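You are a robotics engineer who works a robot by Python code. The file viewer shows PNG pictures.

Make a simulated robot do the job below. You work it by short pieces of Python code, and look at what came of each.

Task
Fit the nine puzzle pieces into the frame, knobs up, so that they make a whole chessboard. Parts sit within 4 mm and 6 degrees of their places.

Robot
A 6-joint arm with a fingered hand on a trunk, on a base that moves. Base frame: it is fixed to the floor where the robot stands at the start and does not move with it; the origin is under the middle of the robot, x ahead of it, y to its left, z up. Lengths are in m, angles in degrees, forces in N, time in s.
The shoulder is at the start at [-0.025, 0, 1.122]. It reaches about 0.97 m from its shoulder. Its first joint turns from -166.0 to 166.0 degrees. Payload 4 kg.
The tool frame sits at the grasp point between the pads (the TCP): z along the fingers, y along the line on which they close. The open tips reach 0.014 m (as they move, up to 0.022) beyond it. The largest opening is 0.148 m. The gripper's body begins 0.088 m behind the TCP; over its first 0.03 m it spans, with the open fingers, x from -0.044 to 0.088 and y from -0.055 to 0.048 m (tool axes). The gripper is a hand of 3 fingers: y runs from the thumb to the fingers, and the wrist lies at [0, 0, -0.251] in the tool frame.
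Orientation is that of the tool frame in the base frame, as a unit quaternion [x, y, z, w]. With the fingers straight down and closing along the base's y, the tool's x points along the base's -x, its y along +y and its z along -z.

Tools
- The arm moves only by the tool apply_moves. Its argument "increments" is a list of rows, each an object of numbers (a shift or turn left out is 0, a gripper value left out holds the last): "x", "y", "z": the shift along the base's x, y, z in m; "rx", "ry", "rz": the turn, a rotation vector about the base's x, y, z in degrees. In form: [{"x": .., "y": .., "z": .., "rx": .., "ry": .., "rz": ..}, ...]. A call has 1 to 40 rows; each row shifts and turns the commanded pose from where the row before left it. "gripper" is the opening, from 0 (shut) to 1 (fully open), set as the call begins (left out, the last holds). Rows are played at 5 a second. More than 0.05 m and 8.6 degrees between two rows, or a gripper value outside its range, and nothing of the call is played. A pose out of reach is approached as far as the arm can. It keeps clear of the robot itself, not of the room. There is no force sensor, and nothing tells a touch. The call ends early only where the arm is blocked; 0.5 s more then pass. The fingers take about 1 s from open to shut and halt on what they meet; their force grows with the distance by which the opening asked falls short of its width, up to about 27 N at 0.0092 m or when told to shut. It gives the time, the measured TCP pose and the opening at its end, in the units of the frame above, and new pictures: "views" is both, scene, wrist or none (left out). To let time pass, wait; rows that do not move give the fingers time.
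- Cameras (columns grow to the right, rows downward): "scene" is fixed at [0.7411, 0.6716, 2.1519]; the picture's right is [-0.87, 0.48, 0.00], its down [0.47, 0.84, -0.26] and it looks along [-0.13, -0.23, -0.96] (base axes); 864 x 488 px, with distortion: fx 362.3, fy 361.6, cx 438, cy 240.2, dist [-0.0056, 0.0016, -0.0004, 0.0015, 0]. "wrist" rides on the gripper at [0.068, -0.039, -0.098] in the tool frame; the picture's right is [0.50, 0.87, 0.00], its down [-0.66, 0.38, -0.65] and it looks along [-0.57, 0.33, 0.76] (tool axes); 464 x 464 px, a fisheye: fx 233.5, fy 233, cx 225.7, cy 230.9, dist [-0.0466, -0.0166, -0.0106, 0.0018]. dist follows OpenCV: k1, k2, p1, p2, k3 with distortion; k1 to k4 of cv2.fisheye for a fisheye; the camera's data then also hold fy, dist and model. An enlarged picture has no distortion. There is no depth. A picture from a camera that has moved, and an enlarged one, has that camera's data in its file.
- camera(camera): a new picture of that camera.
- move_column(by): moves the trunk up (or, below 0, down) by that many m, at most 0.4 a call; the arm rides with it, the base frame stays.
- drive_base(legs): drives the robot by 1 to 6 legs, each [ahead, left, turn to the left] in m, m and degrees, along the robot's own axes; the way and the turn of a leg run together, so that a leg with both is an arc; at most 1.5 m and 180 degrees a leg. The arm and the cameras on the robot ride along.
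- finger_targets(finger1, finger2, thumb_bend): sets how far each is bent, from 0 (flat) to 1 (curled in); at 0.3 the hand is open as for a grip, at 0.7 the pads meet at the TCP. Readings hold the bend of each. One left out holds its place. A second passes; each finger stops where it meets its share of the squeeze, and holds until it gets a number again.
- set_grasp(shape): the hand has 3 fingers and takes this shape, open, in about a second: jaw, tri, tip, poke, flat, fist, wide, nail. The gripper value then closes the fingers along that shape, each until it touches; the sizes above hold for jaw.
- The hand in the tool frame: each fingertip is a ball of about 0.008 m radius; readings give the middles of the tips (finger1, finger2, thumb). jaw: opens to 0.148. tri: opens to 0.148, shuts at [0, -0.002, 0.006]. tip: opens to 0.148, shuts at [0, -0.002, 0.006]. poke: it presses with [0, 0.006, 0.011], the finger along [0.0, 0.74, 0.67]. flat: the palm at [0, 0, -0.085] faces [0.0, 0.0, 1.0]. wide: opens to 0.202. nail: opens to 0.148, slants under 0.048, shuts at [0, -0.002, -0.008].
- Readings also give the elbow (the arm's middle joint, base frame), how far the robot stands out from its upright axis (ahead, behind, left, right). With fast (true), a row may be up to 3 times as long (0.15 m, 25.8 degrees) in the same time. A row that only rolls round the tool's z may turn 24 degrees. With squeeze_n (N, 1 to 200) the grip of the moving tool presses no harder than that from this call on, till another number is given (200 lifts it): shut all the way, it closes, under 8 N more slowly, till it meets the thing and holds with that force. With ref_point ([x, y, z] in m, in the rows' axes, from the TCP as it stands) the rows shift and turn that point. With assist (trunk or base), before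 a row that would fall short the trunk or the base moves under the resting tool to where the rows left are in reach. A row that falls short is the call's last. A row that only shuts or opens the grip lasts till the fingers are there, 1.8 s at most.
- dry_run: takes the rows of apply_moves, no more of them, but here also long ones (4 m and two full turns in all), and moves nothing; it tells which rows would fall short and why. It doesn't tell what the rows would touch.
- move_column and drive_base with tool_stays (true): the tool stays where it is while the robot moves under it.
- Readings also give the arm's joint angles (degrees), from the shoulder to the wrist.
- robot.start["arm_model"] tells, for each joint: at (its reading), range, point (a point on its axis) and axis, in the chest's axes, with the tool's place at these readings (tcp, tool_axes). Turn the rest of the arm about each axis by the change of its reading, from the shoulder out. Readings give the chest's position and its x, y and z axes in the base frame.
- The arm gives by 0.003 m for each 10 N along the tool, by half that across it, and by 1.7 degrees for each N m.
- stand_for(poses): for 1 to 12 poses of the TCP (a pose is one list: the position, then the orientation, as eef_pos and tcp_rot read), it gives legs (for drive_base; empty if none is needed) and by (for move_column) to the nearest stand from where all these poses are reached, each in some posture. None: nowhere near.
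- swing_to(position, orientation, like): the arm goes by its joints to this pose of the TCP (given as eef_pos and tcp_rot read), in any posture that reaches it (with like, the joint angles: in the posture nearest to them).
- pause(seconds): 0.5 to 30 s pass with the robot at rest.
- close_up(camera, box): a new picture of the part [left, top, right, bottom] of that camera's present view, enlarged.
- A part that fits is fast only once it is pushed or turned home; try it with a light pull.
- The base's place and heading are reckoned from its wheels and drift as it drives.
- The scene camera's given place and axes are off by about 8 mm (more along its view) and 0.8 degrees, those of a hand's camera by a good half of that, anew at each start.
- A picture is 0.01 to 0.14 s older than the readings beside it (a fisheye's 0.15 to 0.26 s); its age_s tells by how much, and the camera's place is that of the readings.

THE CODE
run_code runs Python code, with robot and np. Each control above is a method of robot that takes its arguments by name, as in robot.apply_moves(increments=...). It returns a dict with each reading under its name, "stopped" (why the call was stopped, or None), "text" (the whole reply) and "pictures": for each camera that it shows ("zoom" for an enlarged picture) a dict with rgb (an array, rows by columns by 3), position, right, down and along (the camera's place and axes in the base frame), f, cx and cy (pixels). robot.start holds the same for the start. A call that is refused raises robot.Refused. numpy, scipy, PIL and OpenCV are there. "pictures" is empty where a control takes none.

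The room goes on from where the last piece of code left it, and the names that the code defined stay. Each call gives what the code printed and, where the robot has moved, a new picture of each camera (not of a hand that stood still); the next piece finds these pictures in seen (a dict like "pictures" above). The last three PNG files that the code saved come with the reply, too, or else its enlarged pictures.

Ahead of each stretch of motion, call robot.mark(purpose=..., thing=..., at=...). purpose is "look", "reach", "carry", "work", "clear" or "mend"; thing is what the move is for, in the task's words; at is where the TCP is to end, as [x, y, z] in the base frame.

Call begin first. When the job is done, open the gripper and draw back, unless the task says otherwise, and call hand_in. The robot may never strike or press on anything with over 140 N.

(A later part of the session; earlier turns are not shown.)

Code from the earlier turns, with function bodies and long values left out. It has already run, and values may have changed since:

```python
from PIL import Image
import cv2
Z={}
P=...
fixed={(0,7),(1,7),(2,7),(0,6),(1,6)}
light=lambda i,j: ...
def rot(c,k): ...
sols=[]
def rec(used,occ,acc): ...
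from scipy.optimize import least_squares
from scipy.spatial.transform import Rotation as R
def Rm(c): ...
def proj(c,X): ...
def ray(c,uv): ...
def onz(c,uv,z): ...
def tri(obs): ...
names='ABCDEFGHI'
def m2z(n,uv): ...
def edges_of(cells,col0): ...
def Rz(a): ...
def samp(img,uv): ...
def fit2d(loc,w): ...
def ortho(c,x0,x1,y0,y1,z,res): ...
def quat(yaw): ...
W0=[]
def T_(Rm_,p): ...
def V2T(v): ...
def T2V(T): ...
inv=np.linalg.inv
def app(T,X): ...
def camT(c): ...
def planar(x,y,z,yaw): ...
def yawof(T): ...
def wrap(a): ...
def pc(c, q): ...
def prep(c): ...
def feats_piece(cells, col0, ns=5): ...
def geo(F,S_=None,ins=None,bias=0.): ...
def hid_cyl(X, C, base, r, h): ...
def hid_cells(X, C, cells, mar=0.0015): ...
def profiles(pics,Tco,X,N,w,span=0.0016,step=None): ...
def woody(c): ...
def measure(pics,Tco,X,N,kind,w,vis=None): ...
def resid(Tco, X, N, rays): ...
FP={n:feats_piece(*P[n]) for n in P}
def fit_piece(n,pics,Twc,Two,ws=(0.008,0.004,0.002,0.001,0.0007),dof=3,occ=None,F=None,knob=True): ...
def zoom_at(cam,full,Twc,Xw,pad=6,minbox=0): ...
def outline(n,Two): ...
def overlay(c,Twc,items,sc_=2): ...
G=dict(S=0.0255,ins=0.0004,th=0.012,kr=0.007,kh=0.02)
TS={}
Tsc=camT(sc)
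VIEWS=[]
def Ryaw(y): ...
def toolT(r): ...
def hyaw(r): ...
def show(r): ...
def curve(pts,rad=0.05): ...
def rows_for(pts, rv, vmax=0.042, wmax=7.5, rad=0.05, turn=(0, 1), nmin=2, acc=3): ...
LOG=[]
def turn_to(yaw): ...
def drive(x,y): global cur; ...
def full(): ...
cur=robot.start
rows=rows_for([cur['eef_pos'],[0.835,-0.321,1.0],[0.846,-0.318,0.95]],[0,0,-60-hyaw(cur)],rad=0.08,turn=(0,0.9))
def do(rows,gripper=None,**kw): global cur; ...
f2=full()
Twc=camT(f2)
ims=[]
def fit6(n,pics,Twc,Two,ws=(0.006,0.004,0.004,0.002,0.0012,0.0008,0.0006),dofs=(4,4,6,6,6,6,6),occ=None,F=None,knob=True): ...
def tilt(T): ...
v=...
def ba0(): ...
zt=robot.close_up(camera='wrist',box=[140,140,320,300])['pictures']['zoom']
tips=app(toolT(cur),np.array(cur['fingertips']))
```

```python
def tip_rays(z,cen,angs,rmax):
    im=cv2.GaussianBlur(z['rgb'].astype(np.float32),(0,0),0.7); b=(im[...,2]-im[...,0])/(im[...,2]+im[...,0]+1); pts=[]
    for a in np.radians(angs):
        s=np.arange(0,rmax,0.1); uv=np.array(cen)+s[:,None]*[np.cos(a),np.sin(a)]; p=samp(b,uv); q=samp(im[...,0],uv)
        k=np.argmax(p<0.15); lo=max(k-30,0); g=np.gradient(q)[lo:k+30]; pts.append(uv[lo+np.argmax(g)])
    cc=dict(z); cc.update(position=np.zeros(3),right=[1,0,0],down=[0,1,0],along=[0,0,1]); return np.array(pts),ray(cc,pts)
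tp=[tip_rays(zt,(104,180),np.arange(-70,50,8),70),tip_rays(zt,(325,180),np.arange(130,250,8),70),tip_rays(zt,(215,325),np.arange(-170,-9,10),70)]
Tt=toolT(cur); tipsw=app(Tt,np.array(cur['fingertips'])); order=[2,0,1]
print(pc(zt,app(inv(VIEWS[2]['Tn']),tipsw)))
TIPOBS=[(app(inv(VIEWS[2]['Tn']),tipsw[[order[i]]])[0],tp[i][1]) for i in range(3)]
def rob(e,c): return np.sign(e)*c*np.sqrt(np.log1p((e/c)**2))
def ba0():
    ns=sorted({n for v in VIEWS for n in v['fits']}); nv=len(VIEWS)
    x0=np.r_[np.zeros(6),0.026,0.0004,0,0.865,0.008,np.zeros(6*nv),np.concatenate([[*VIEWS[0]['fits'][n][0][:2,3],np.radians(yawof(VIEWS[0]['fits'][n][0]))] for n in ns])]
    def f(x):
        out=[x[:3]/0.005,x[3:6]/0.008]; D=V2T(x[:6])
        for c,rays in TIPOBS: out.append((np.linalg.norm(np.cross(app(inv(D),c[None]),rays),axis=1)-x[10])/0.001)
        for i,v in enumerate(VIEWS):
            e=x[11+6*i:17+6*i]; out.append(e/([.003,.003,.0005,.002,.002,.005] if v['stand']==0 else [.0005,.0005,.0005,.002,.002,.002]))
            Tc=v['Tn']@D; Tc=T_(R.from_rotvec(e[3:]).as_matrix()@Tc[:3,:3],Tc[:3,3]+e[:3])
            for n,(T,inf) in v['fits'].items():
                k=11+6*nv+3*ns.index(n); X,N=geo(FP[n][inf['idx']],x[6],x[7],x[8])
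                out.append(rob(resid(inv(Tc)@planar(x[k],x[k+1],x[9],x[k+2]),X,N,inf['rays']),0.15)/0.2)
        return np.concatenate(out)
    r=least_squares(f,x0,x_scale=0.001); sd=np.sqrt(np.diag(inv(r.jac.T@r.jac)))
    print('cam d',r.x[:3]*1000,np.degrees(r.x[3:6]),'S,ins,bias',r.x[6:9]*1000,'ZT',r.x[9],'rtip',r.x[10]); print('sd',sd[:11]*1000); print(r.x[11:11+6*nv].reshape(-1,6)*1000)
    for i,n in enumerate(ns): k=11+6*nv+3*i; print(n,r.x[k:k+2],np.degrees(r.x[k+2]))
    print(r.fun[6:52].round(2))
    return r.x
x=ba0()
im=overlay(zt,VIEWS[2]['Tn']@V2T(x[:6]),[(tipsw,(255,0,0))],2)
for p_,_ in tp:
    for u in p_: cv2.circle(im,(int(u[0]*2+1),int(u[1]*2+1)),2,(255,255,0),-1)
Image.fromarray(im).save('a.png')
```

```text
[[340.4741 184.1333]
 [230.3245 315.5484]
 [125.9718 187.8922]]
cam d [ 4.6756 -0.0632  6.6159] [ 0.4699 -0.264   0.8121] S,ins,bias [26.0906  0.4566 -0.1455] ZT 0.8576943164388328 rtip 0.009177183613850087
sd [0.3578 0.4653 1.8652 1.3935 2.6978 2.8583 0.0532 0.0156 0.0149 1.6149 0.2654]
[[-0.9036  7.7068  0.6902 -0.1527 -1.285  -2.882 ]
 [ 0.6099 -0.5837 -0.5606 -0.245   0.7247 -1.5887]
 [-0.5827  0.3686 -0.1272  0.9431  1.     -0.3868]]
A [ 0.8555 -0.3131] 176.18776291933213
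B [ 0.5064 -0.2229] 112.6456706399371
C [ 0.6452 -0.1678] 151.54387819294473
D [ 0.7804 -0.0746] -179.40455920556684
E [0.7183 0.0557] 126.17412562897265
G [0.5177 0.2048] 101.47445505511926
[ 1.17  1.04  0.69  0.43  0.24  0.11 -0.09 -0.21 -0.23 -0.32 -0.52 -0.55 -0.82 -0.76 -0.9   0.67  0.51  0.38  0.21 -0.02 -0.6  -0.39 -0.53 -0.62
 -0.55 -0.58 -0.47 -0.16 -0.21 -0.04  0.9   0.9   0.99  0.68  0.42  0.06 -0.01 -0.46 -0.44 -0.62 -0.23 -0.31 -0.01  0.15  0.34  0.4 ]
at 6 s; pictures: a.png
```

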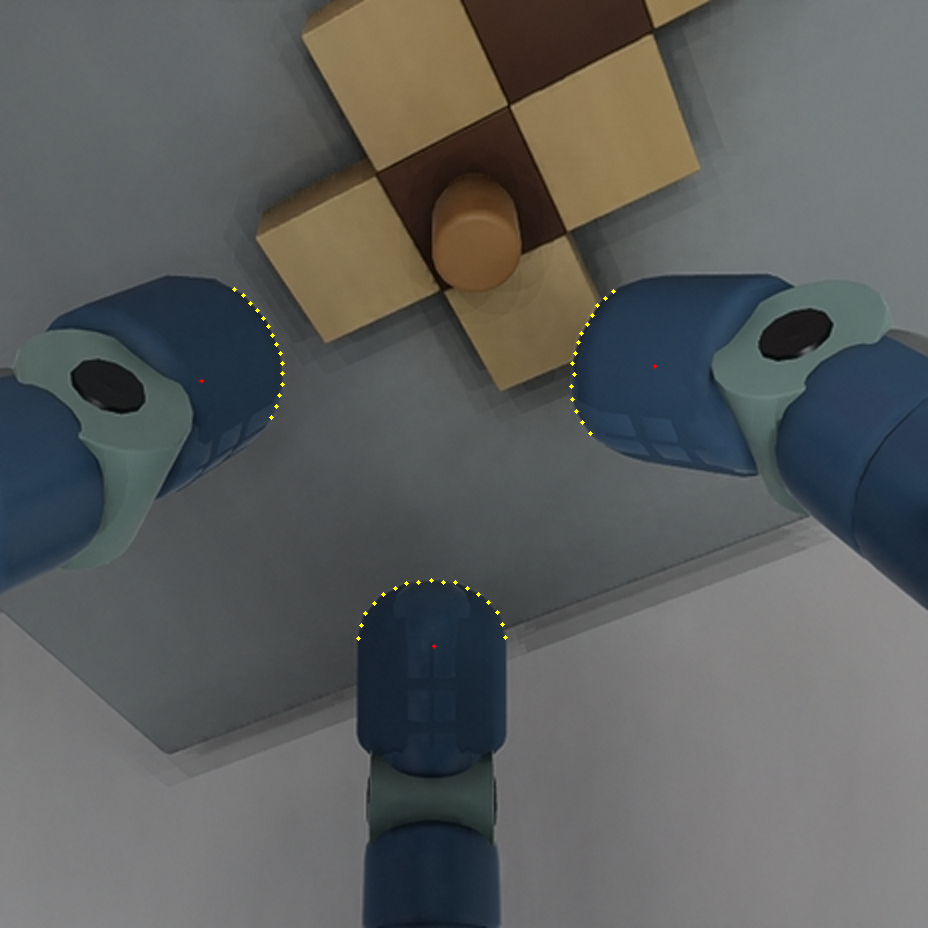

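```python
tw=app(toolT(robot.start),np.array(robot.start['fingertips'])); tc=app(inv(VIEWS[0]['Tn']),tw)
tp2=[tip_rays(W0[2],(268,265),np.arange(-170,-9,12),130),tip_rays(W0[3],(186,262),np.arange(-170,-9,12),140),tip_rays(W0[4],(226,205),np.arange(-170,-9,12),110)]
TIPOBS=TIPOBS[:3]+[(tc[order[i]],tp2[i][1]) for i in range(3)]
x=ba0()
ims=[]
for z,(p_,_) in zip(W0[2:5],tp2):
    im=overlay(z,VIEWS[0]['Tn']@V2T(x[:6]),[(tw,(255,0,0))],1)
    for u in p_: cv2.circle(im,(int(u[0]),int(u[1])),2,(255,255,0),-1)
    ims.append(im)
Image.fromarray(np.hstack(ims)).save('a.png')
G.update(S=0.026,ins=0.00045)
_geo=geo
def geo(F,S_=None,ins=None,bias=-0.00014): return _geo(F,S_,ins,bias)
DC=V2T(x[:6]); Twc=VIEWS[2]['Tn']@DC
TA,inf=fit6('A',VIEWS[2]['pics'][:1],Twc,planar(0.8555,-0.3131,0.86,np.radians(176.3))); print(TA[:3,3],yawof(TA),tilt(TA),inf['n'],inf['rms'])
zk=robot.close_up(camera='wrist',box=[185,130,265,210])['pictures']['zoom']
a=np.linspace(0,2*np.pi,40); circ=lambda r_,h: np.c_[r_*np.cos(a),r_*np.sin(a),np.full(40,h)]
X,N=geo(FP['A'])
Image.fromarray(overlay(zk,Twc,[(app(TA,circ(.007,0)),(255,0,0)),(app(TA,circ(.007,0.02)),(0,255,0)),(app(TA,X+[0,0,-0.012]),(0,255,255))],3)).save('b.png')
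```

```text
cam d [ 3.4593 -0.7042  6.6025] [ 0.4741 -0.0609  0.4718] S,ins,bias [26.0457  0.4569 -0.1453] ZT 0.8578110015914718 rtip 0.009501129070763633
sd [0.2929 0.336  0.3904 1.355  1.8182 1.6231 0.0511 0.0156 0.0149 0.8028 0.1866]
[[-1.8377  5.875   0.5184  0.7261 -0.799  -4.0824]
 [ 0.6472 -0.897  -0.6004  0.5888  1.3599 -2.7239]
 [-0.594   0.7329  0.0845  2.0573  0.6932 -0.9561]]
A [ 0.8545 -0.313 ] 176.53043231009784
B [ 0.5054 -0.2249] 112.96920833677939
C [ 0.6437 -0.1691] 151.87024247728255
D [ 0.7781 -0.0753] -179.07889555506924
E [0.7153 0.0544] 126.50117704096564
G [0.5143 0.202 ] 101.80266234892663
[ 0.99  0.76  0.31 -0.04 -0.34 -0.56 -0.87 -1.08 -1.2  -1.38 -1.66 -1.77 -2.09 -2.07 -2.23  0.48  0.49  0.52  0.5   0.41 -0.05  0.26  0.2   0.18
  0.29  0.29  0.42  0.72  0.65  0.79  1.29  1.37  1.52  1.24  0.99  0.62  0.51 -0.01 -0.08 -0.37 -0.13 -0.35 -0.21 -0.22 -0.2  -0.3 ]
[ 0.8551 -0.314   0.8582] 176.62610025370887 [0.17 0.04] 96 0.033
at 6 s; pictures: a.png, b.png
```

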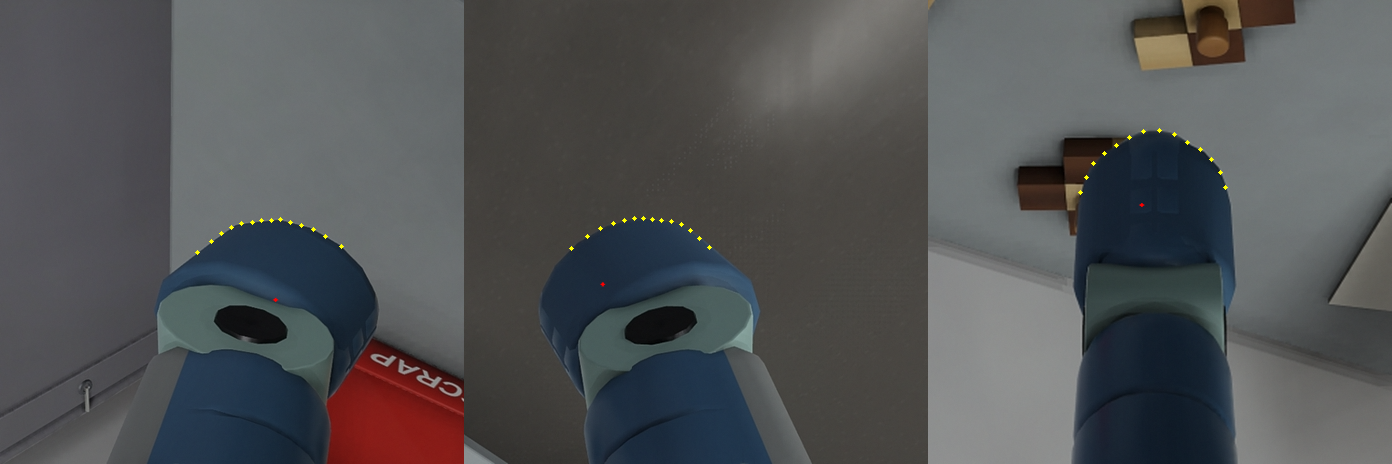

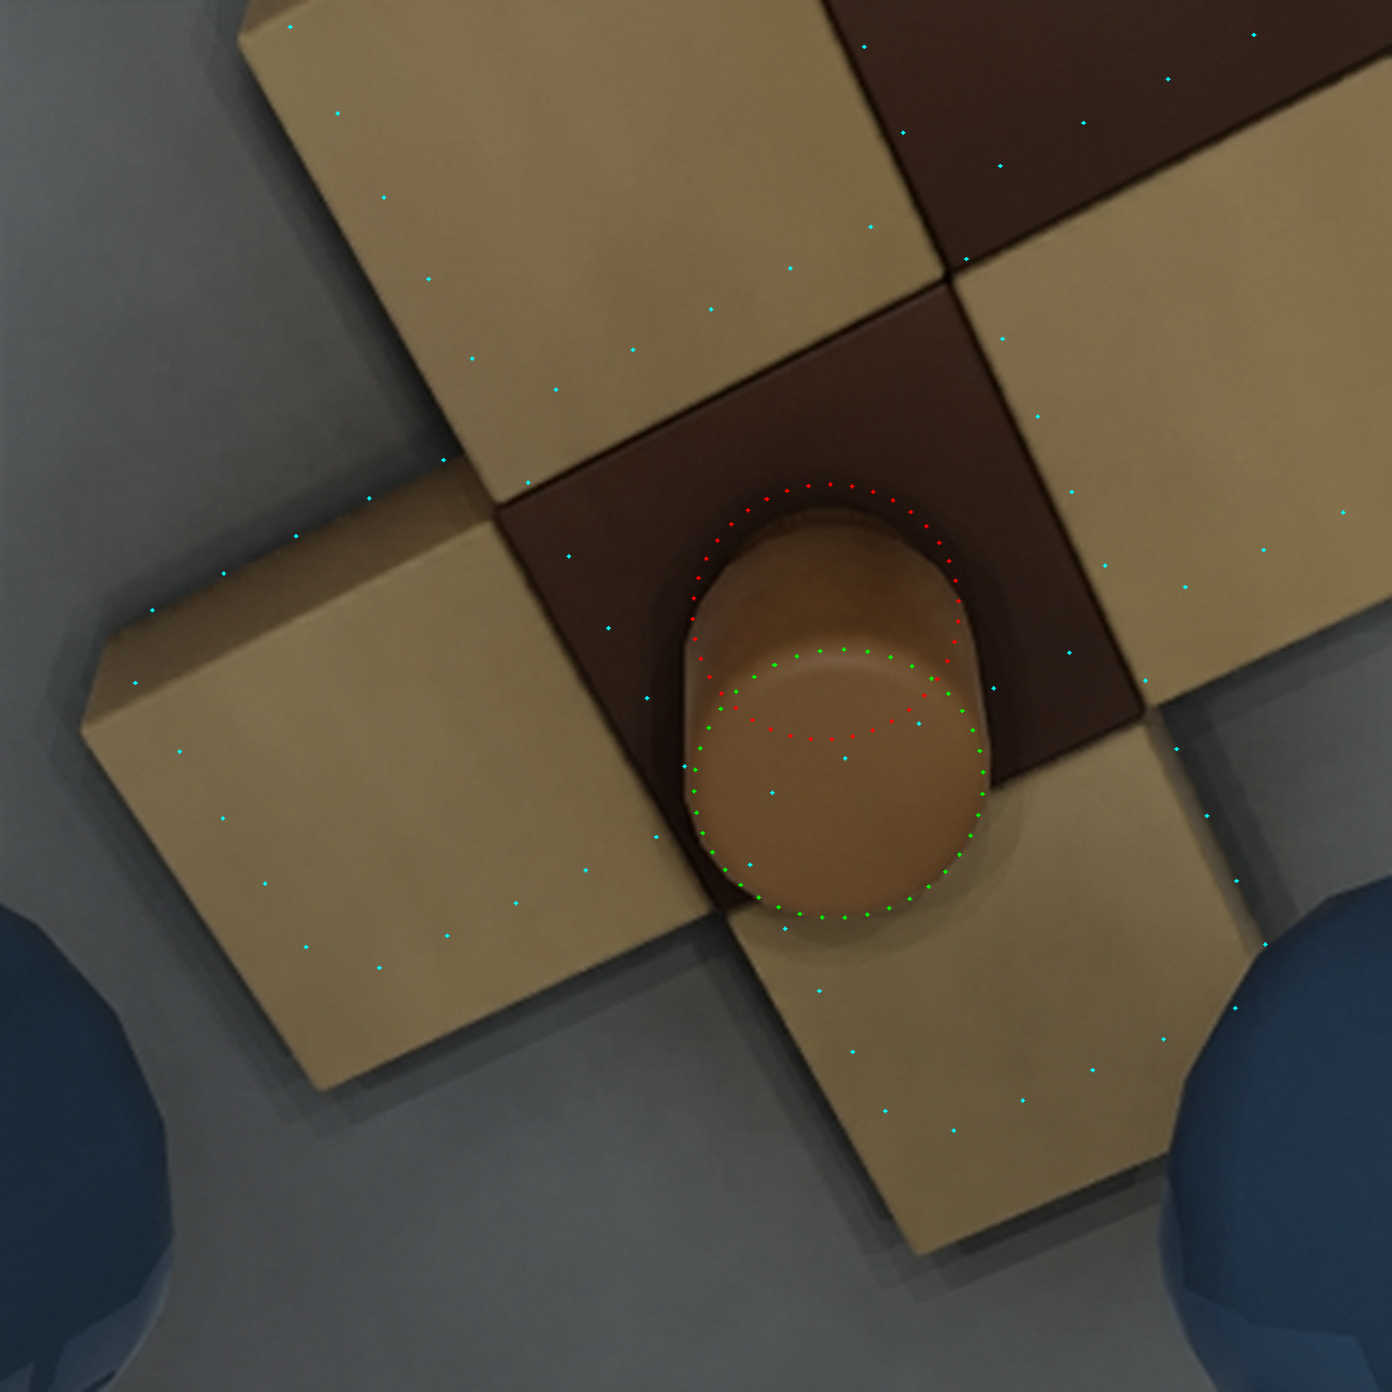

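```python
G.update(kr=0.0075)
DC=V2T(np.r_[0.0045,-0.0003,0.0042,np.radians([0.47,-0.15,0.6])])
TA,inf=fit6('A',VIEWS[2]['pics'][:1],VIEWS[2]['Tn']@DC,TA); print(TA[:3,3],yawof(TA),tilt(TA),inf['n'],inf['rms'])
g=TA[:3,3]+[0,0,0.019]
do(rows_for([cur['eef_pos'],g+[0,0,0.03],g],[0,0,0],vmax=0.022,rad=0.02))
def view(n,T0,extra=[],pad=8):
    f=full(); Tn=camT(f); Twc=Tn@DC
    z=zoom_at('wrist',f,Twc,outline(n,T0),pad=pad,minbox=60)
    T,inf=fit6(n,[z],Twc,T0); v=dict(Tn=Tn,stand=G['stand'],pics=[z],fits={n:(T,inf)},r=cur,full=f)
    print(n,T[:3,3],'yaw %.2f'%yawof(T),'tilt',tilt(T),inf['n'],inf['rms'],'in tool mm',(inv(toolT(cur))@T)[:3,3]*1000)
    Image.fromarray(overlay(z,Twc,[(outline(n,T),(255,0,0))],2)).save('a.png')
    return T,v
TA,v=view('A',TA); VIEWS.append(v)
r=robot.close_up(camera='scene',box=[255,85,335,165]); Image.fromarray(r['pictures']['zoom']['rgb']).save('b.png')
```

```text
[ 0.8545 -0.3127  0.8603] 176.46952114654482 [0.16 0.03] 95 0.034
t 7.4 pos [0.8521, -0.315, 0.8785] yaw -59.90 rot [0.499, 0.866, 0.0, 0.0] open 0.0398 base [0.2046, -0.2177, -0.3] j [8.2, 56.7, 0.0, 52.2, 1.2, 63.5, -39.1] stop None
A [ 0.8551 -0.3121  0.8608] yaw 176.46 tilt [ 0.09 -0.02] 76 0.042 in tool mm [ 1.0306  4.0219 17.6588]
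at 7 s; pictures: scene, wrist, a.png, b.png
```

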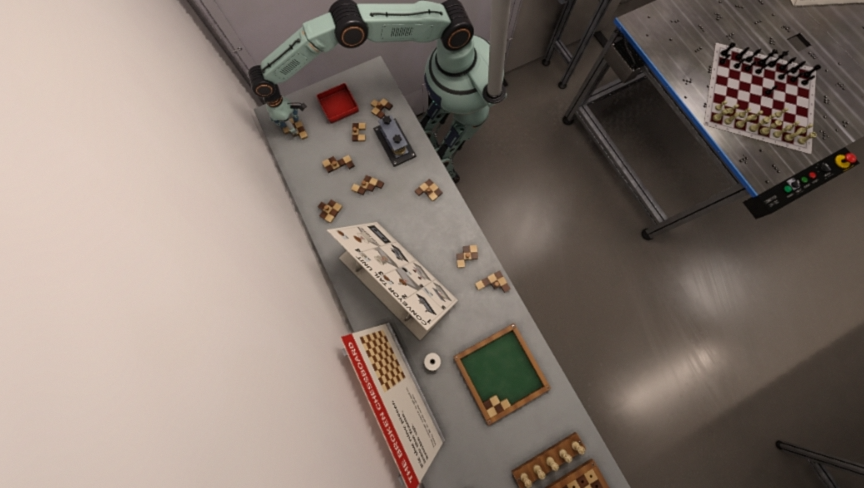

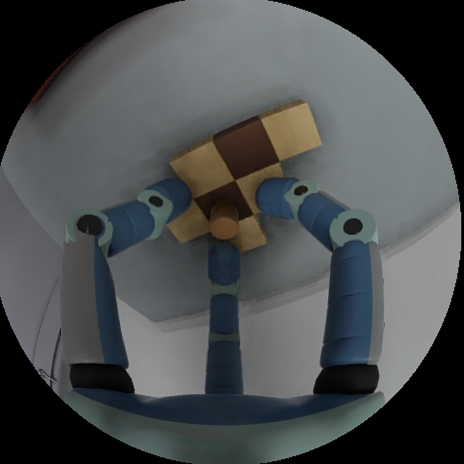

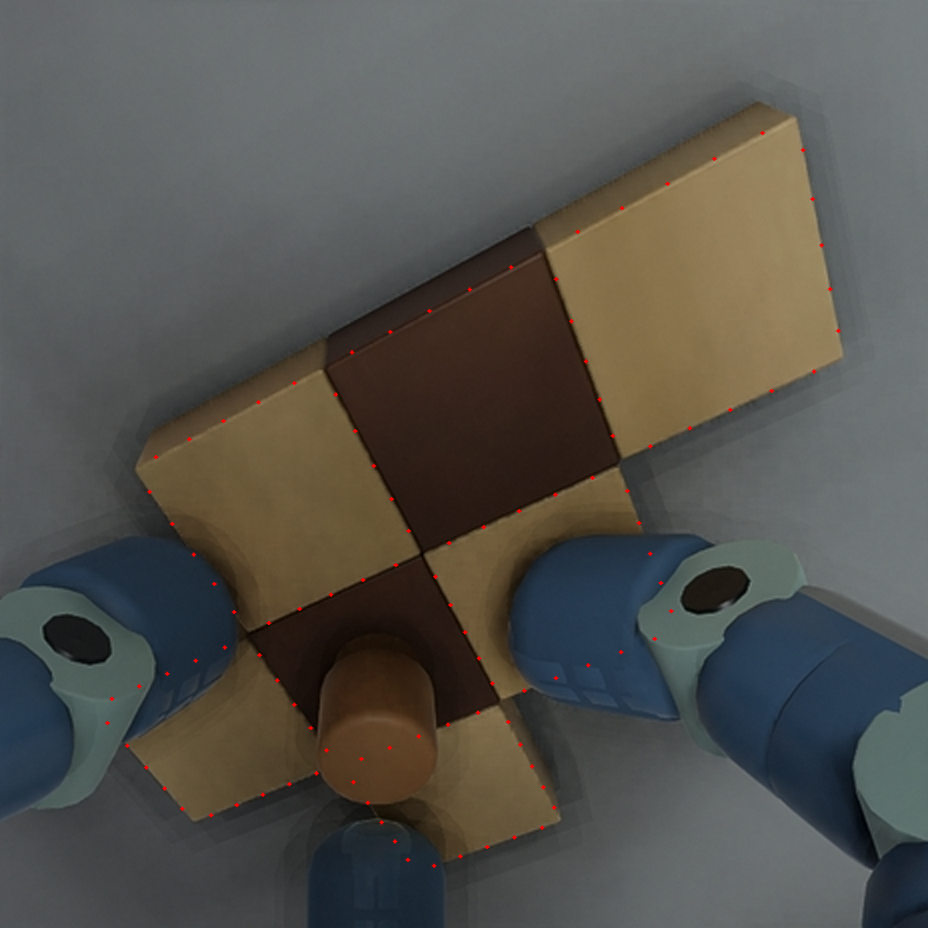

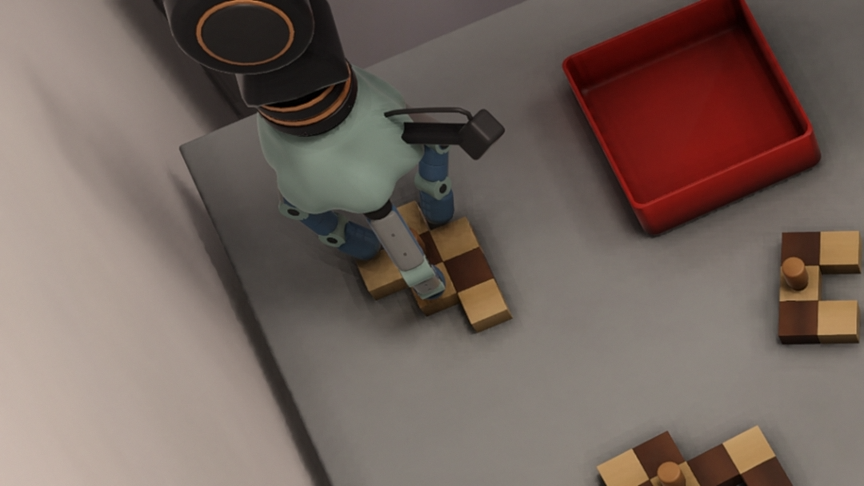

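```python
r=robot.camera(camera='wrist'); print(r.keys(), r['text'])
VIEWS[0]['r']=robot.start
for v in VIEWS:
    M=inv(toolT(v['r']))@v['Tn']; print(M[:3,3]*1000,M[:3,:3].T.ravel(),[z['position'] for z in v['pics']][:2],v['Tn'][:3,3])
print(zt['position'],zk['position'],r['pictures']['wrist']['position'],seen['wrist']['position'])
print(robot.dry_run(increments=[{'z':0}])['text'])
```

```text
dict_keys(['stopped', 'text', 'taken', 'pictures']) taken
[ 68.5051 -38.8    -97.5372] [ 0.4988  0.8667 -0.0011 -0.6575  0.3776 -0.652  -0.5646  0.3259  0.7583] [array([ 0.3006, -0.2168,  1.2656]), array([ 0.3006, -0.2168,  1.2656])] [ 0.3006 -0.2168  1.2656]
[ 68.6554 -40.1121 -97.3626] [ 0.5011  0.8654  0.001  -0.6525  0.3786 -0.6564 -0.5684  0.3282  0.7544] [array([ 0.5044, -0.4332,  1.266 ]), array([ 0.5044, -0.4332,  1.266 ])] [ 0.5044 -0.4332  1.266 ]
[ 67.0825 -42.4839 -96.2936] [ 0.4997  0.8662 -0.0017 -0.6564  0.3774 -0.6532 -0.5652  0.3275  0.7572] [array([ 0.7783, -0.2812,  1.0467]), array([ 0.7783, -0.2812,  1.0467])] [ 0.7783 -0.2812  1.0467]
[ 67.5275 -38.5317 -96.9   ] [ 0.4999  0.8661 -0.0001 -0.6561  0.3786 -0.6529 -0.5654  0.3264  0.7575] [array([ 0.7849, -0.2759,  0.9754])] [ 0.7849 -0.2759  0.9754]
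[ 0.7783 -0.2812  1.0467] [ 0.7783 -0.2812  1.0467] [ 0.7849 -0.2759  0.9754] [ 0.7849 -0.2759  0.9754]
every row is in reach
fingertips at the last pose, as now bent (base frame): [[0.852, -0.286, 0.873], [0.876, -0.328, 0.873], [0.828, -0.328, 0.873]]
at 7 s; pictures: scene, wrist
```

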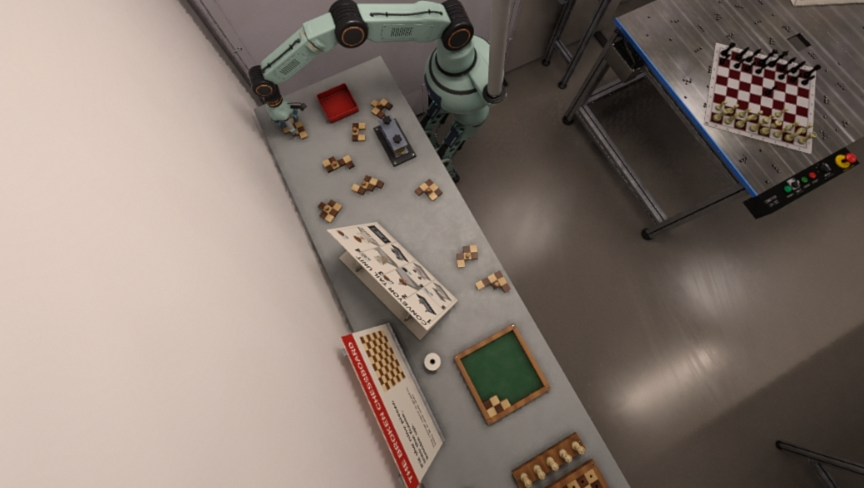

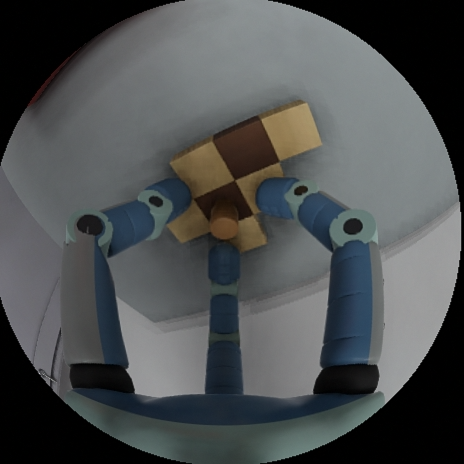

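```python
rr=np.array([0.5,np.sqrt(3)/2,0]); al=np.array([-0.5661,0.3268,0.7568]); al/=np.linalg.norm(al); dn=np.cross(al,rr)
M0=T_(np.c_[rr,dn,al],[0.0680,-0.0392,-0.0975]); print(M0)
def toolof(Tn): return Tn@inv(M0)
tt=np.array([[0.0245,0.0141,0.006],[-0.0245,0.0141,0.006],[0,-0.0281,0.006]])
TIPOBS=[(app(inv(M0),tt[[order[i]]])[0],tp[i][1]) for i in range(3)]
_g=geo; geo=_geo
x=ba0(); geo=_g
for v in VIEWS: print(toolof(v['Tn'])[:3,3], v['r']['eef_pos'])
```

```text
[[ 0.5    -0.6554 -0.5661  0.068 ]
 [ 0.866   0.3784  0.3268 -0.0392]
 [ 0.     -0.6537  0.7568 -0.0975]
 [ 0.      0.      0.      1.    ]]
cam d [ 1.3793 -1.6935  7.6494] [ 0.4437 -0.1608  0.7022] S,ins,bias [25.9754  0.4562 -0.1441] ZT 0.8573445517891969 rtip 0.009206478184276822
sd [0.3419 0.4585 1.8145 1.2854 2.5577 2.7318 0.0418 0.0151 0.0141 1.5426 0.2643]
[[-1.1739  6.3236  0.5522 -0.5831 -0.6815 -2.3624]
 [ 0.2978 -0.4358 -0.7496 -0.5358  1.5049 -0.8814]
 [ 0.0539  0.3142  0.308   0.6626 -0.8775 -0.0563]
 [-0.3166 -0.0553 -0.1082 -0.3476  0.1367 -0.0384]]
A [ 0.8542 -0.3155] 176.36729471539897
B [ 0.5064 -0.2267] 112.831977317321
C [ 0.6445 -0.1714] 151.73167340519706
D [ 0.7787 -0.0782] -179.23400207578652
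E [0.7164 0.0513] 126.3433569945243
G [0.5163 0.1991] 101.6476203922771
[ 0.77  0.68  0.39  0.18  0.04 -0.03 -0.18 -0.24 -0.2  -0.23 -0.37 -0.34 -0.55 -0.44 -0.54  0.38  0.27  0.2   0.09 -0.08 -0.59 -0.33 -0.42 -0.46
 -0.35 -0.35 -0.21  0.12  0.09  0.28  0.64  0.65  0.76  0.47  0.24 -0.09 -0.12 -0.53 -0.47 -0.61 -0.19 -0.23  0.1   0.28  0.48  0.55]
[ 0.3686 -0.1777  1.1681] [0.3693, -0.178, 1.1682]
[ 0.5727 -0.3942  1.1686] [0.5731, -0.3935, 1.1685]
[ 0.8462 -0.3204  0.9492] [0.8486, -0.3181, 0.9504]
[ 0.8528 -0.315   0.8778] [0.8521, -0.315, 0.8785]
at 7 s; pictures: none, as the robot has not moved
```

```python
DC=V2T(x[:6])
def view(n,T0,pad=8,save='a.png',ws=None):
    f=full(); Tn=camT(f); Twc=Tn@DC
    z=zoom_at('wrist',f,Twc,outline(n,T0),pad=pad,minbox=60)
    T,inf=fit6(n,[z],Twc,T0); v=dict(Tn=Tn,stand=G['stand'],pics=[z],fits={n:(T,inf)},r=cur,full=f)
    print(n,T[:3,3],'yaw %.2f'%yawof(T),'tilt',tilt(T),inf['n'],inf['rms'],'in tool mm',(inv(toolof(Tn))@T)[:3,3]*1000,'tool',toolof(Tn)[:3,3])
    if save: Image.fromarray(overlay(z,Twc,[(outline(n,T),(255,0,0))],2)).save(save)
    return T,v
TA,v=view('A',planar(0.8542,-0.3155,0.8573,np.radians(176.4)))
do([{'z':0}],gripper=0,squeeze_n=14); print(cur['fingertips'],cur['bend'])
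TA,v=view('A',TA); print(cur['text'])
```

```text
A [ 0.8546 -0.3154  0.8574] yaw 176.38 tilt [ 0.02 -0.06] 76 0.037 in tool mm [-1.257   1.3364 20.4523] tool [ 0.8528 -0.315   0.8778]
t 9.2 pos [0.8519, -0.3151, 0.8784] yaw -59.90 rot [0.499, 0.866, 0.0, 0.0] open 0.0099 base [0.2046, -0.2177, -0.3] j [8.2, 56.7, 0.0, 52.2, 1.2, 63.4, -39.1] stop None
[[0.0125, 0.0072, 0.0057], [-0.0097, 0.0065, 0.0055], [-0.0001, -0.0116, 0.0047]] [0.67, 0.68, 0.67]
A [ 0.8552 -0.3152  0.8579] yaw 175.88 tilt [-0.06  0.42] 59 0.046 in tool mm [-1.3332  2.0691 19.8351] tool [ 0.8527 -0.3151  0.8777]
time: 9.2
eef_pos: [0.8519, -0.3151, 0.8784]
tcp_rot: [0.499, 0.866, 0.0, 0.0]
opening: 0.0099
shape: jaw
bend: [0.67, 0.68, 0.67]
fingertips: [[0.0125, 0.0072, 0.0057], [-0.0097, 0.0065, 0.0055], [-0.0001, -0.0116, 0.0047]]
joint angles: [8.2, 56.7, 0.0, 52.2, 1.2, 63.4, -39.1]
elbow: [0.5318, -0.2655, 1.2509]
joints allow a turn about the tool's z of: [210.0, -130.0]
trunk travel left (down, up): [-0.272, 0.045]
robot x, y, heading: [0.2046, -0.2177, -0.3]
stands out: [0.701, 0.28, 0.35, 0.26]
chest position: [0.1508, -0.2145, 1.1266]
chest axes: [[0.9908, -0.0046, -0.1351], [0.0047, 1.0, 0.0], [0.1351, -0.0006, 0.9908]]
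at 9 s; pictures: scene, wrist, a.png
```

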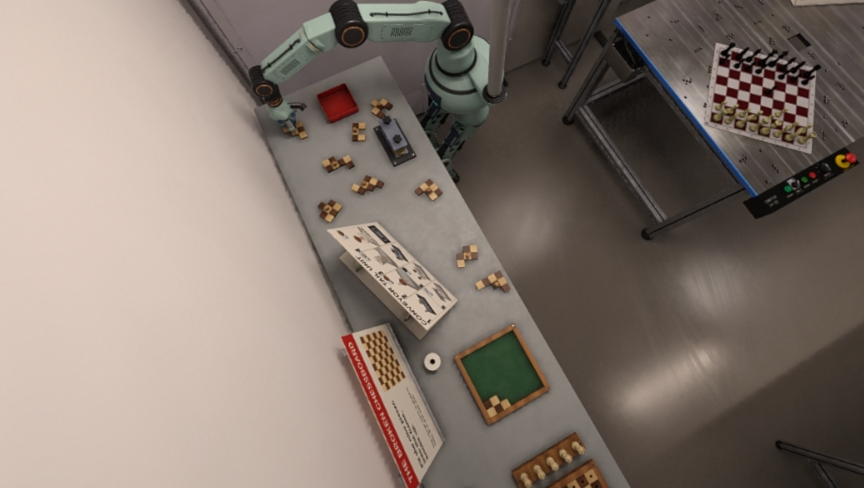

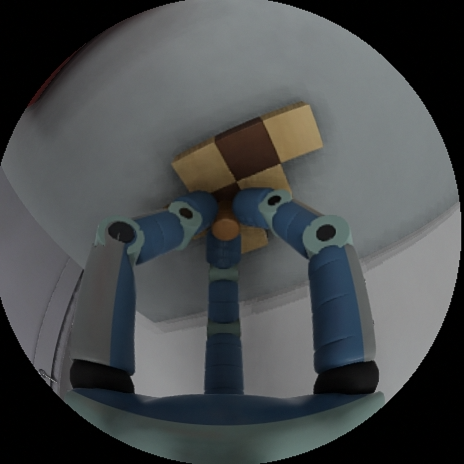

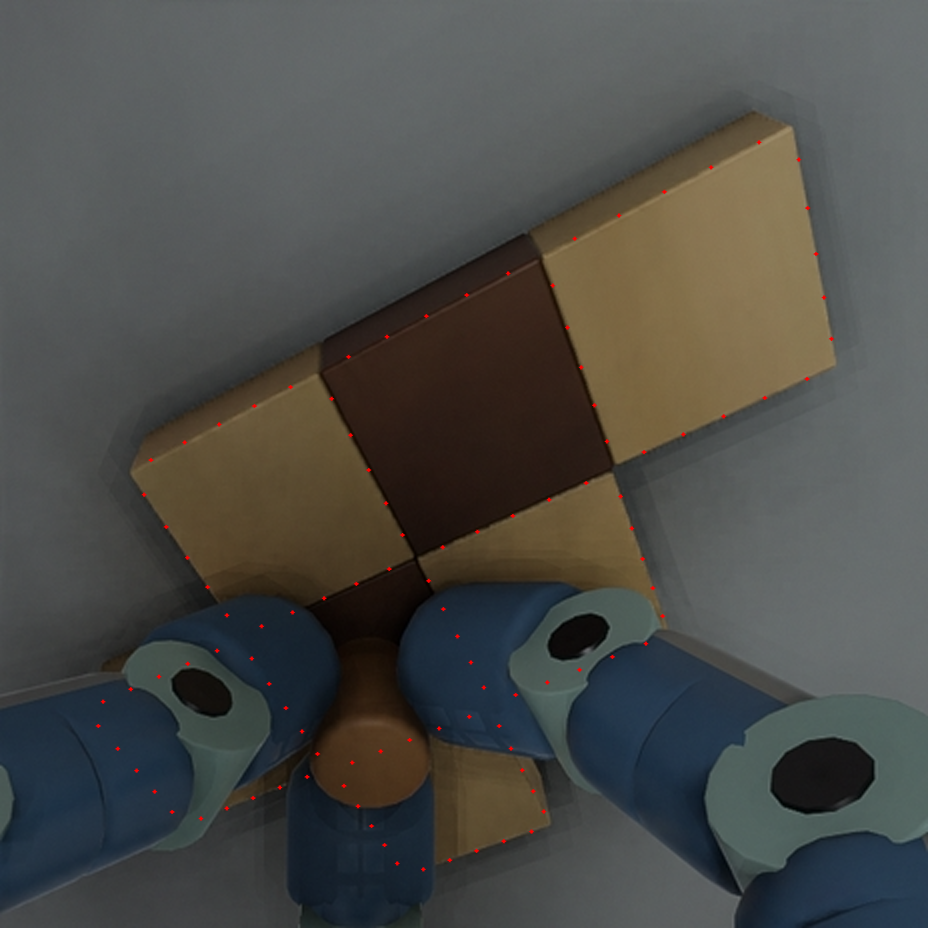

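```python
xd=x[:6].copy(); xd[2]-=0.004; DC=V2T(xd); ZT=0.8603
shift=np.array([-0.0026*np.cos(np.radians(30)),-0.0026*np.sin(np.radians(30))])
WP={n:planar(*(x[35+3*i:37+3*i]+shift),ZT,x[37+3*i]) for i,n in enumerate('ABCDEG')}
SF={n:fit6(n,[Z[n]],Tsc,TS[n],ws=(0.003,0.002,0.0015,0.0012),dofs=(4,4,4,4)) for n in P}
def f(y):
    Tc=Tsc@V2T(y[:6]); out=[y[:3]/0.01,y[3:6]/0.014]
    for i,n in enumerate(names):
        q=y[7+3*i:10+3*i]; inf=SF[n][1]; X,N=_geo(FP[n][inf['idx']],None,None,y[6])
        out.append(rob(resid(inv(Tc)@planar(q[0],q[1],ZT,q[2]),X,N,inf['rays']),0.2)/0.3)
        if n in WP: out.append((q[:2]-WP[n][:2,3])/0.001)
    return np.concatenate(out)
y0=np.r_[np.zeros(7),np.concatenate([[*TS[n][:2,3],np.radians(yawof(TS[n]))] for n in names])]
r=least_squares(f,y0,x_scale=0.001); y=r.x; print(y[:3]*1000,np.degrees(y[3:6]),y[6])
TSC=Tsc@V2T(y[:6]); MAP={n:planar(y[7+3*i],y[8+3*i],ZT,y[9+3*i]) for i,n in enumerate(names)}
for n in names: print(n,MAP[n][:2,3],round(yawof(MAP[n]),2),(MAP[n][:2,3]-WP[n][:2,3])*1000 if n in WP else '')
def cal(c,Twc):
    c=dict(c); c.update(position=Twc[:3,3],right=Twc[:3,0],down=Twc[:3,1],along=Twc[:3,2]); return c
zf=cal(Z['frame'],TSC)
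for zz in (ZT,ZT+0.005):
    q=onz(zf,[(238,173),(483,38),(630,298),(378,446)],zz); print(q,np.linalg.norm(q-np.roll(q,1,0),axis=1))
    q=onz(zf,[(207,162),(490,7),(660,310),(370,481)],zz); print(np.linalg.norm(q-np.roll(q,1,0),axis=1))
    q=onz(zf,[(221,166),(486,20),(645,305),(373,466)],zz); print(q.mean(0),np.linalg.norm(q-np.roll(q,1,0),axis=1),np.degrees(np.arctan2(*(q[1]+q[2]-q[0]-q[3])[1::-1])))
# board frame: origin in the middle, X=i, Y=-j
FG=feats_piece([(i,j) for i,j in fixed],0); FG[:,0]-=3.5; FG[:,1]+=3.5
def feats_frame():
    F=[]
    for n in((1,0),(-1,0),(0,1),(0,-1)):
        n=np.array(n,float); t=np.array([-n[1],n[0]])
        for s in np.linspace(-3.85,3.85,30): F.append([*(4*n+s*t),*(-n),3])
        for s in np.linspace(-4.4,4.4,24): F.append([*(4*n+s*t),*n,4])
    return np.array(F)
FF=feats_frame(); G.update(gap=0.0003,wall=0.017,dzf=0.0)
def geo_frame(F,gap=None,wall=None,dzf=None):
    gap=G['gap'] if gap is None else gap; wall=G['wall'] if wall is None else wall; dzf=G['dzf'] if dzf is None else dzf
    off=np.where(F[:,4]==3,-gap,gap+wall)
    return np.c_[F[:,:2]*G['S']+F[:,2:4]*off[:,None],np.full(len(F),dzf)],np.c_[F[:,2:4],np.zeros(len(F))]
TB=planar(*q.mean(0)[:2],ZT+0.003,np.arctan2(*(q[1]+q[2]-q[0]-q[3])[1::-1]))
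pics=[Z['frame'],Z['fc'],Z['fd']]
for w in (0.002,0.0015,0.001):
    Tco=inv(TSC)@TB; X,N=geo_frame(FF); i1,r1=measure(pics,Tco,X,N,FF[:,4],w); X,N=geo(FG); i2,r2=measure(pics,Tco,X,N,FG[:,4],w,FG[:,4]==0)
    def f(u):
        T=Tco@V2T(np.r_[u[0],u[1],u[2],0,0,u[3]]); return np.r_[resid(T,*geo_frame(FF[i1],u[4],u[5]),r1),resid(T,*geo(FG[i2]),r2)]
    r=least_squares(f,[0,0,0,0,G['gap'],G['wall']],loss='cauchy',f_scale=0.15,x_scale=0.001); u=r.x
    TB=TB@V2T(np.r_[u[0],u[1],u[2],0,0,u[3]]); G.update(gap=u[4],wall=u[5]); print(TB[:3,3],yawof(TB),u[4:]*1000,len(i1),len(i2),1.48*np.median(abs(r.fun)))
Image.fromarray(overlay(Z['fc'],TSC,[(app(TB,geo_frame(FF)[0]),(255,0,0)),(app(TB,geo(FG)[0]),(0,255,255))],2)).save('a.png')
```

```text
[-19.7267  12.034   -5.5452] [-0.3991  0.9401  0.6513] -0.00014692294332462792
A [ 0.852  -0.3164] 176.4 [0.0083 0.3318]
B [ 0.504  -0.2281] 112.95 [-0.1558 -0.0943]
C [ 0.6423 -0.1726] 151.72 [0.0755 0.1452]
D [ 0.7765 -0.0793] -179.16 [0.0387 0.241 ]
E [0.7142 0.05  ] 126.44 [0.0415 0.011 ]
F [0.88  0.071] 119.23 
G [0.5138 0.1972] 101.7 [-0.2328 -0.6509]
H [0.5157 0.4882] 155.04 
I [0.4805 0.6289] 178.36 
[[0.7222 0.7847 0.8603]
 [0.5143 0.7936 0.8603]
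 [0.5212 0.9992 0.8603]
 [0.7303 0.991  0.8603]] [0.2065 0.2081 0.2057 0.2093]
[0.2406 0.2407 0.2396 0.2403]
[0.6226 0.8917 0.8603] [0.2261 0.2255 0.225  0.2259] 177.74046962202164
[[0.7224 0.7843 0.8653]
 [0.5153 0.7932 0.8653]
 [0.5221 0.998  0.8653]
 [0.7304 0.9898 0.8653]] [0.2057 0.2073 0.2049 0.2085]
[0.2397 0.2398 0.2387 0.2394]
[0.6231 0.8909 0.8653] [0.2252 0.2246 0.2241 0.225 ] 177.74046962202164
[0.6235 0.8907 0.8668] 177.77049264126782 [ 0.4207 15.6429] 216 25 0.10758799498602752
[0.6235 0.8907 0.8668] 177.76971201895515 [ 0.4249 15.6362] 216 25 0.10532704352963076
[0.6235 0.8907 0.8668] 177.76754097592124 [ 0.4266 15.6332] 216 25 0.10654019876226059
at 9 s; pictures: a.png
```

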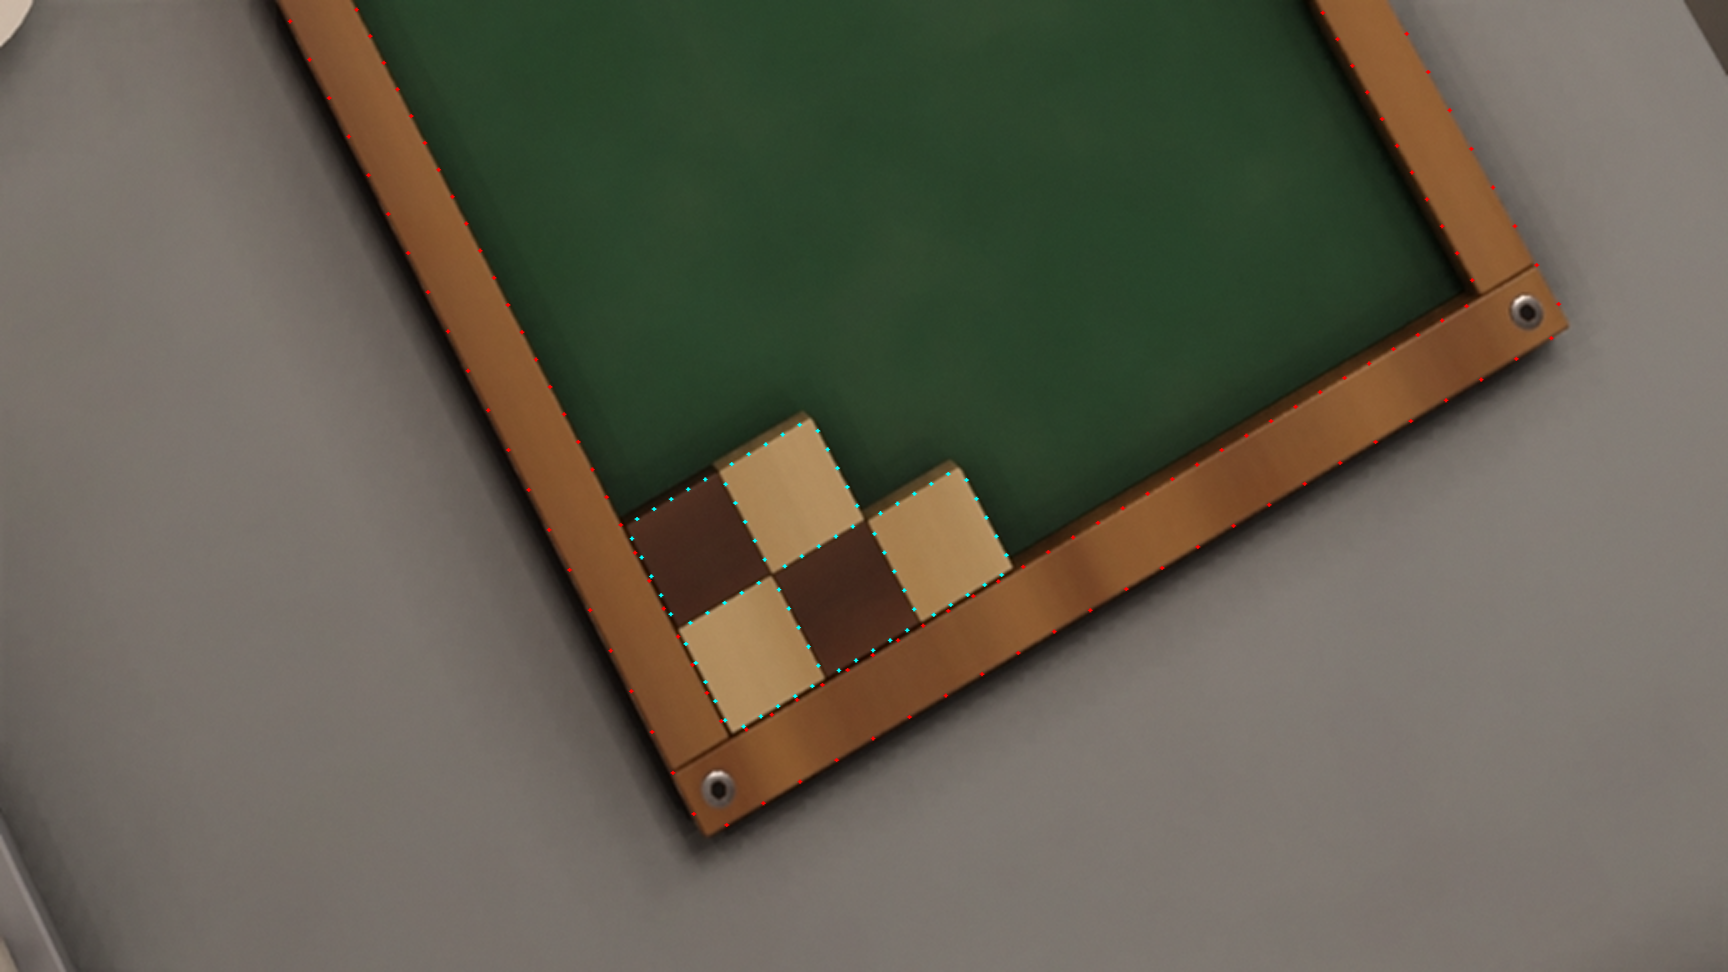

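```python
lib3=r'''
SOL={p[0]:p[1:4] for p in sols[0]}
def slot(n,dx=0,dy=0):
    k,a,b=SOL[n]; return planar((a-3.5)*G['S']+dx,-(b-3.5)*G['S']+dy,0,-k*np.pi/2)
PLACED={}
def occl(items):
    # items: (name, pose in world, is the slab above the board)
    def occ(Xw,Cw):
        h=np.zeros(len(Xw),bool)
        for n,T,slab in items:
            Ti=inv(T); X=app(Ti,Xw); C=app(Ti,Cw[None])[0]
            h|=hid_cyl(X,C,np.zeros(3),G['kr']+0.002,G['kh']+0.001)
            if slab: h|=hid_cells(X,C,P[n][0],0.0025)
        return h
    return occ
def tiles(f,Twc,TB,size=150):
    X=np.array([[a,b,0] for a in np.linspace(-.12,.12,13) for b in np.linspace(-.12,.12,13)])
    uv=pc(f,app(inv(Twc)@TB,X)); uv=uv[np.hypot(uv[:,0]-226,uv[:,1]-231)<205]; out=[]
    lo=uv.min(0)-6; hi=uv.max(0)+6; ns=np.maximum(np.ceil((hi-lo-size)/(size*0.7)).astype(int)+1,1)
    for a in np.linspace(lo[0],max(hi[0]-size,lo[0]),ns[0]):
        for b in np.linspace(lo[1],max(hi[1]-size,lo[1]),ns[1]):
            if ((uv>[a+15,b+15])&(uv<[a+size-15,b+size-15])).all(1).sum()<1: continue
            box=[int(max(a,0)),int(max(b,0)),int(min(a+size,464)),int(min(b+size,464))]
            out.append(robot.close_up(camera='wrist',box=box)['pictures']['zoom'])
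    return out
def fit_board(pics,Twc,TB,held=None,ws=(0.006,0.004,0.002,0.001,0.0006,0.0005),dofs=(3,4,6,6,6,6),placed=None,shape=False):
    placed=dict(PLACED if placed is None else placed); TB=TB.copy(); pn=list(placed)
    for w,df in zip(ws,dofs):
        occ=occl([(n,TB@placed[n],False) for n in pn]+([(held[0],held[1],True)] if held else []))
        Tcb=inv(Twc)@TB; obs=[]
        for nm,F,Tl in [('fr',FF,np.eye(4)),('gl',FG,np.eye(4))]+[(n,FP[n],placed[n]) for n in pn]:
            X,N=geo_frame(F) if nm=='fr' else geo(F); C=inv(Tcb@Tl)[:3,3]
            vis=~occ(app(TB@Tl,X),Twc[:3,3])
            if nm!='fr' and w>0.0008: vis&=F[:,4]==0
            if nm=='fr' and w>0.0025: vis&=((C-X)*N).sum(1)<0
            if nm=='fr' and w>0.0008 and len(pn)>3: vis&=F[:,4]==4
            idx,rays=measure(pics,Tcb@Tl,X,N,F[:,4],w,vis)
            # edges that face another part across a thin gap are read differently: leave those out
            if len(idx):
                Xb=app(Tl,X[idx]+N[idx]*0.006); ci=np.floor(Xb[:,0]/G['S']+4).astype(int); cj=np.floor(-Xb[:,1]/G['S']+4).astype(int)
                full_=set(fixed).union(*[p[4] for p in sols[0] if p[0] in pn])
                keep=np.array([F[k,4] in(0,4) or (0<=i<8 and 0<=j<8 and (i,j) not in full_) for k,i,j in zip(idx,ci,cj)],bool); idx=idx[keep]; rays=rays[keep]
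            obs.append((nm,F[idx],Tl,rays))
        free=w<=0.002; c_=max(w*120,0.06)
        def parts(v):
            u=np.zeros(6); u[[0,1,5,2,3,4][:df]]=v[:df]; return V2T(u),{n:(planar(v[df+3*i],v[df+3*i+1],0,v[df+3*i+2]) if free else np.eye(4)) for i,n in enumerate(pn)}
        def f(v):
            D,dp=parts(v); out=[]
            for nm,F,Tl,rays in obs:
                if not len(F): continue
                X,N=(geo_frame(F,*v[-3:]) if shape else geo_frame(F)) if nm=='fr' else geo(F); T=Tcb@D@Tl@dp.get(nm,np.eye(4))
                sc_=np.maximum(np.linalg.norm(app(T,X),axis=1)/0.15,1)
                out.append(rob(resid(T,X,N,rays)/sc_,c_))
            if free: out.append((v[df:df+3*len(pn)].reshape(-1,3)/[.0003,.0003,.006]).ravel()*0.05)
            return np.concatenate(out)
        v0=np.r_[np.zeros(df+(3*len(pn) if free else 0)),[G['gap'],G['wall'],G['dzf']] if shape else []]
        r=least_squares(f,v0,x_scale=0.001); D,dp=parts(r.x); TB=TB@D
        for n in pn: placed[n]=placed[n]@dp[n]
    sd=np.sqrt(np.diag(np.linalg.pinv(r.jac.T@r.jac)))*0.07
    if shape: print('shape',r.x[-3:]*1000,sd[-3:]*1000)
    return TB,placed,dict(n={o[0]:len(o[1]) for o in obs},rms=round(1.48*float(np.median(abs(r.fun))),3),sd=sd[:6],obs=obs)
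def err(n,Tbp,dx=0,dy=0):
    s=slot(n,dx,dy); return '%s: dX %.2f dY %.2f dZ %.2f mm, dyaw %.2f, tilt %s'%(n,*(Tbp[:3,3]-s[:3,3])*1000,wrap(yawof(Tbp)-yawof(s)),tilt(Tbp))
def look_board(n,first=False,shape=False,save=True):
    global TB,Tcp,LB
    f=full(); Tn=camT(f); Twc=Tn@DC; pics=tiles(f,Twc,TB); held=None
    if n:
        z=zoom_at('wrist',f,Twc,outline(n,Twc@Tcp),pad=6); pics.append(z)
        Tp,inf=fit6(n,pics,Twc,Twc@Tcp,ws=(0.003,0.002,0.0012,0.0008,0.0006,0.0005),dofs=(4,6,6,6,6,6)); Tcp=inv(Twc)@Tp; held=(n,Tp)
    kw=dict(ws=(0.014,0.012,0.006,0.004,0.002,0.001,0.0006,0.0005),dofs=(3,3,3,4,6,6,6,6)) if first else {}
    TB,pl,bi=fit_board(pics,Twc,TB,held,**kw)
    if shape: fit_board(pics,Twc,TB,held,ws=(0.0006,),dofs=(6,),shape=True)
    print('board',TB[:3,3],'yaw %.2f'%yawof(TB),tilt(TB),bi['n'],bi['rms'],'sd',(bi['sd']*[1e3,1e3,57,1e3,57,57]).round(2),'tool',toolof(Tn)[:3,3])
    for m in pl: print('  ',err(m,pl[m]))
    if n: print('HELD',err(n,inv(TB)@Tp),inf['n'],inf['rms'],'in tool',((inv(toolof(Tn))@Tp)[:3,3]*1000).round(2),'yaw in tool %.2f'%wrap(yawof(Tp)-yawof(toolof(Tn))))
    LB=dict(f=f,Tn=Tn,Twc=Twc,pics=pics,pl=pl,TB=TB,Tp=Tp if n else None,bi=bi)
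    if save:
        items=[(app(TB@Tl,(geo_frame(F) if nm=='fr' else geo(F))[0]),(0,255,255)) for nm,F,Tl,_ in bi['obs'] if len(F)]
        if n: items.append((outline(n,Tp)[inf['idx']],(255,0,0)))
        zz=robot.close_up(camera='wrist',box=[96,50,356,310])['pictures']['zoom']
        Image.fromarray(np.hstack([overlay(zz,Twc,items,2)]+([overlay(z,Twc,items,2)] if n else []))).save('a.png')
    return LB
def here(): return toolof(camT(full()))
'''
exec(lib3)
Tcp=inv(v['Tn']@DC)@fit6('A',v['pics'],v['Tn']@DC,TA)[0]
tgt=TB@slot('A'); print(tgt[:3,3],yawof(tgt))
robot.mark(purpose='carry',thing='puzzle piece A to the frame',at=[float(tgt[0,3]),float(tgt[1,3]),0.884])
p0=np.array(cur['eef_pos']); dy=wrap(yawof(tgt)-yawof(v['Tn']@DC@Tcp))
rows=rows_for([p0,p0+[0,0,0.09],[0.70,-0.15,1.02],[0.585,0.05,1.02]],[0,0,dy],rad=0.07,turn=(0.12,1))
print(len(rows),dy,robot.dry_run(increments=rows)['text'])
do(rows)
Tn=camT(full()); T,v=view('A',Tn@DC@Tcp); Tcp=inv(v['Tn']@DC)@T
```

```text
[0.6339 0.8252 0.8668] -92.23245902407878
18 91.88364557076625 every row is in reach
fingertips at the last pose, as now bent (base frame): [[0.572, 0.051, 1.014], [0.591, 0.062, 1.014], [0.592, 0.041, 1.015]]
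t 13.3 pos [0.5869, 0.0522, 1.0212] yaw 31.69 rot [-0.273, 0.962, -0.003, 0.0] open 0.0001 base [0.2046, -0.2177, -0.3] j [-35.5, 17.7, 0.0, 102.8, -6.0, 53.4, -83.1] stop None
A [0.5845 0.0522 1.0028] yaw -92.62 tilt [-0.53  0.2 ] 2 9.9 in tool mm [ 0.9312  0.7619 16.8079] tool [0.5857 0.0522 1.0197]
at 13 s; pictures: scene, wrist, a.png
```

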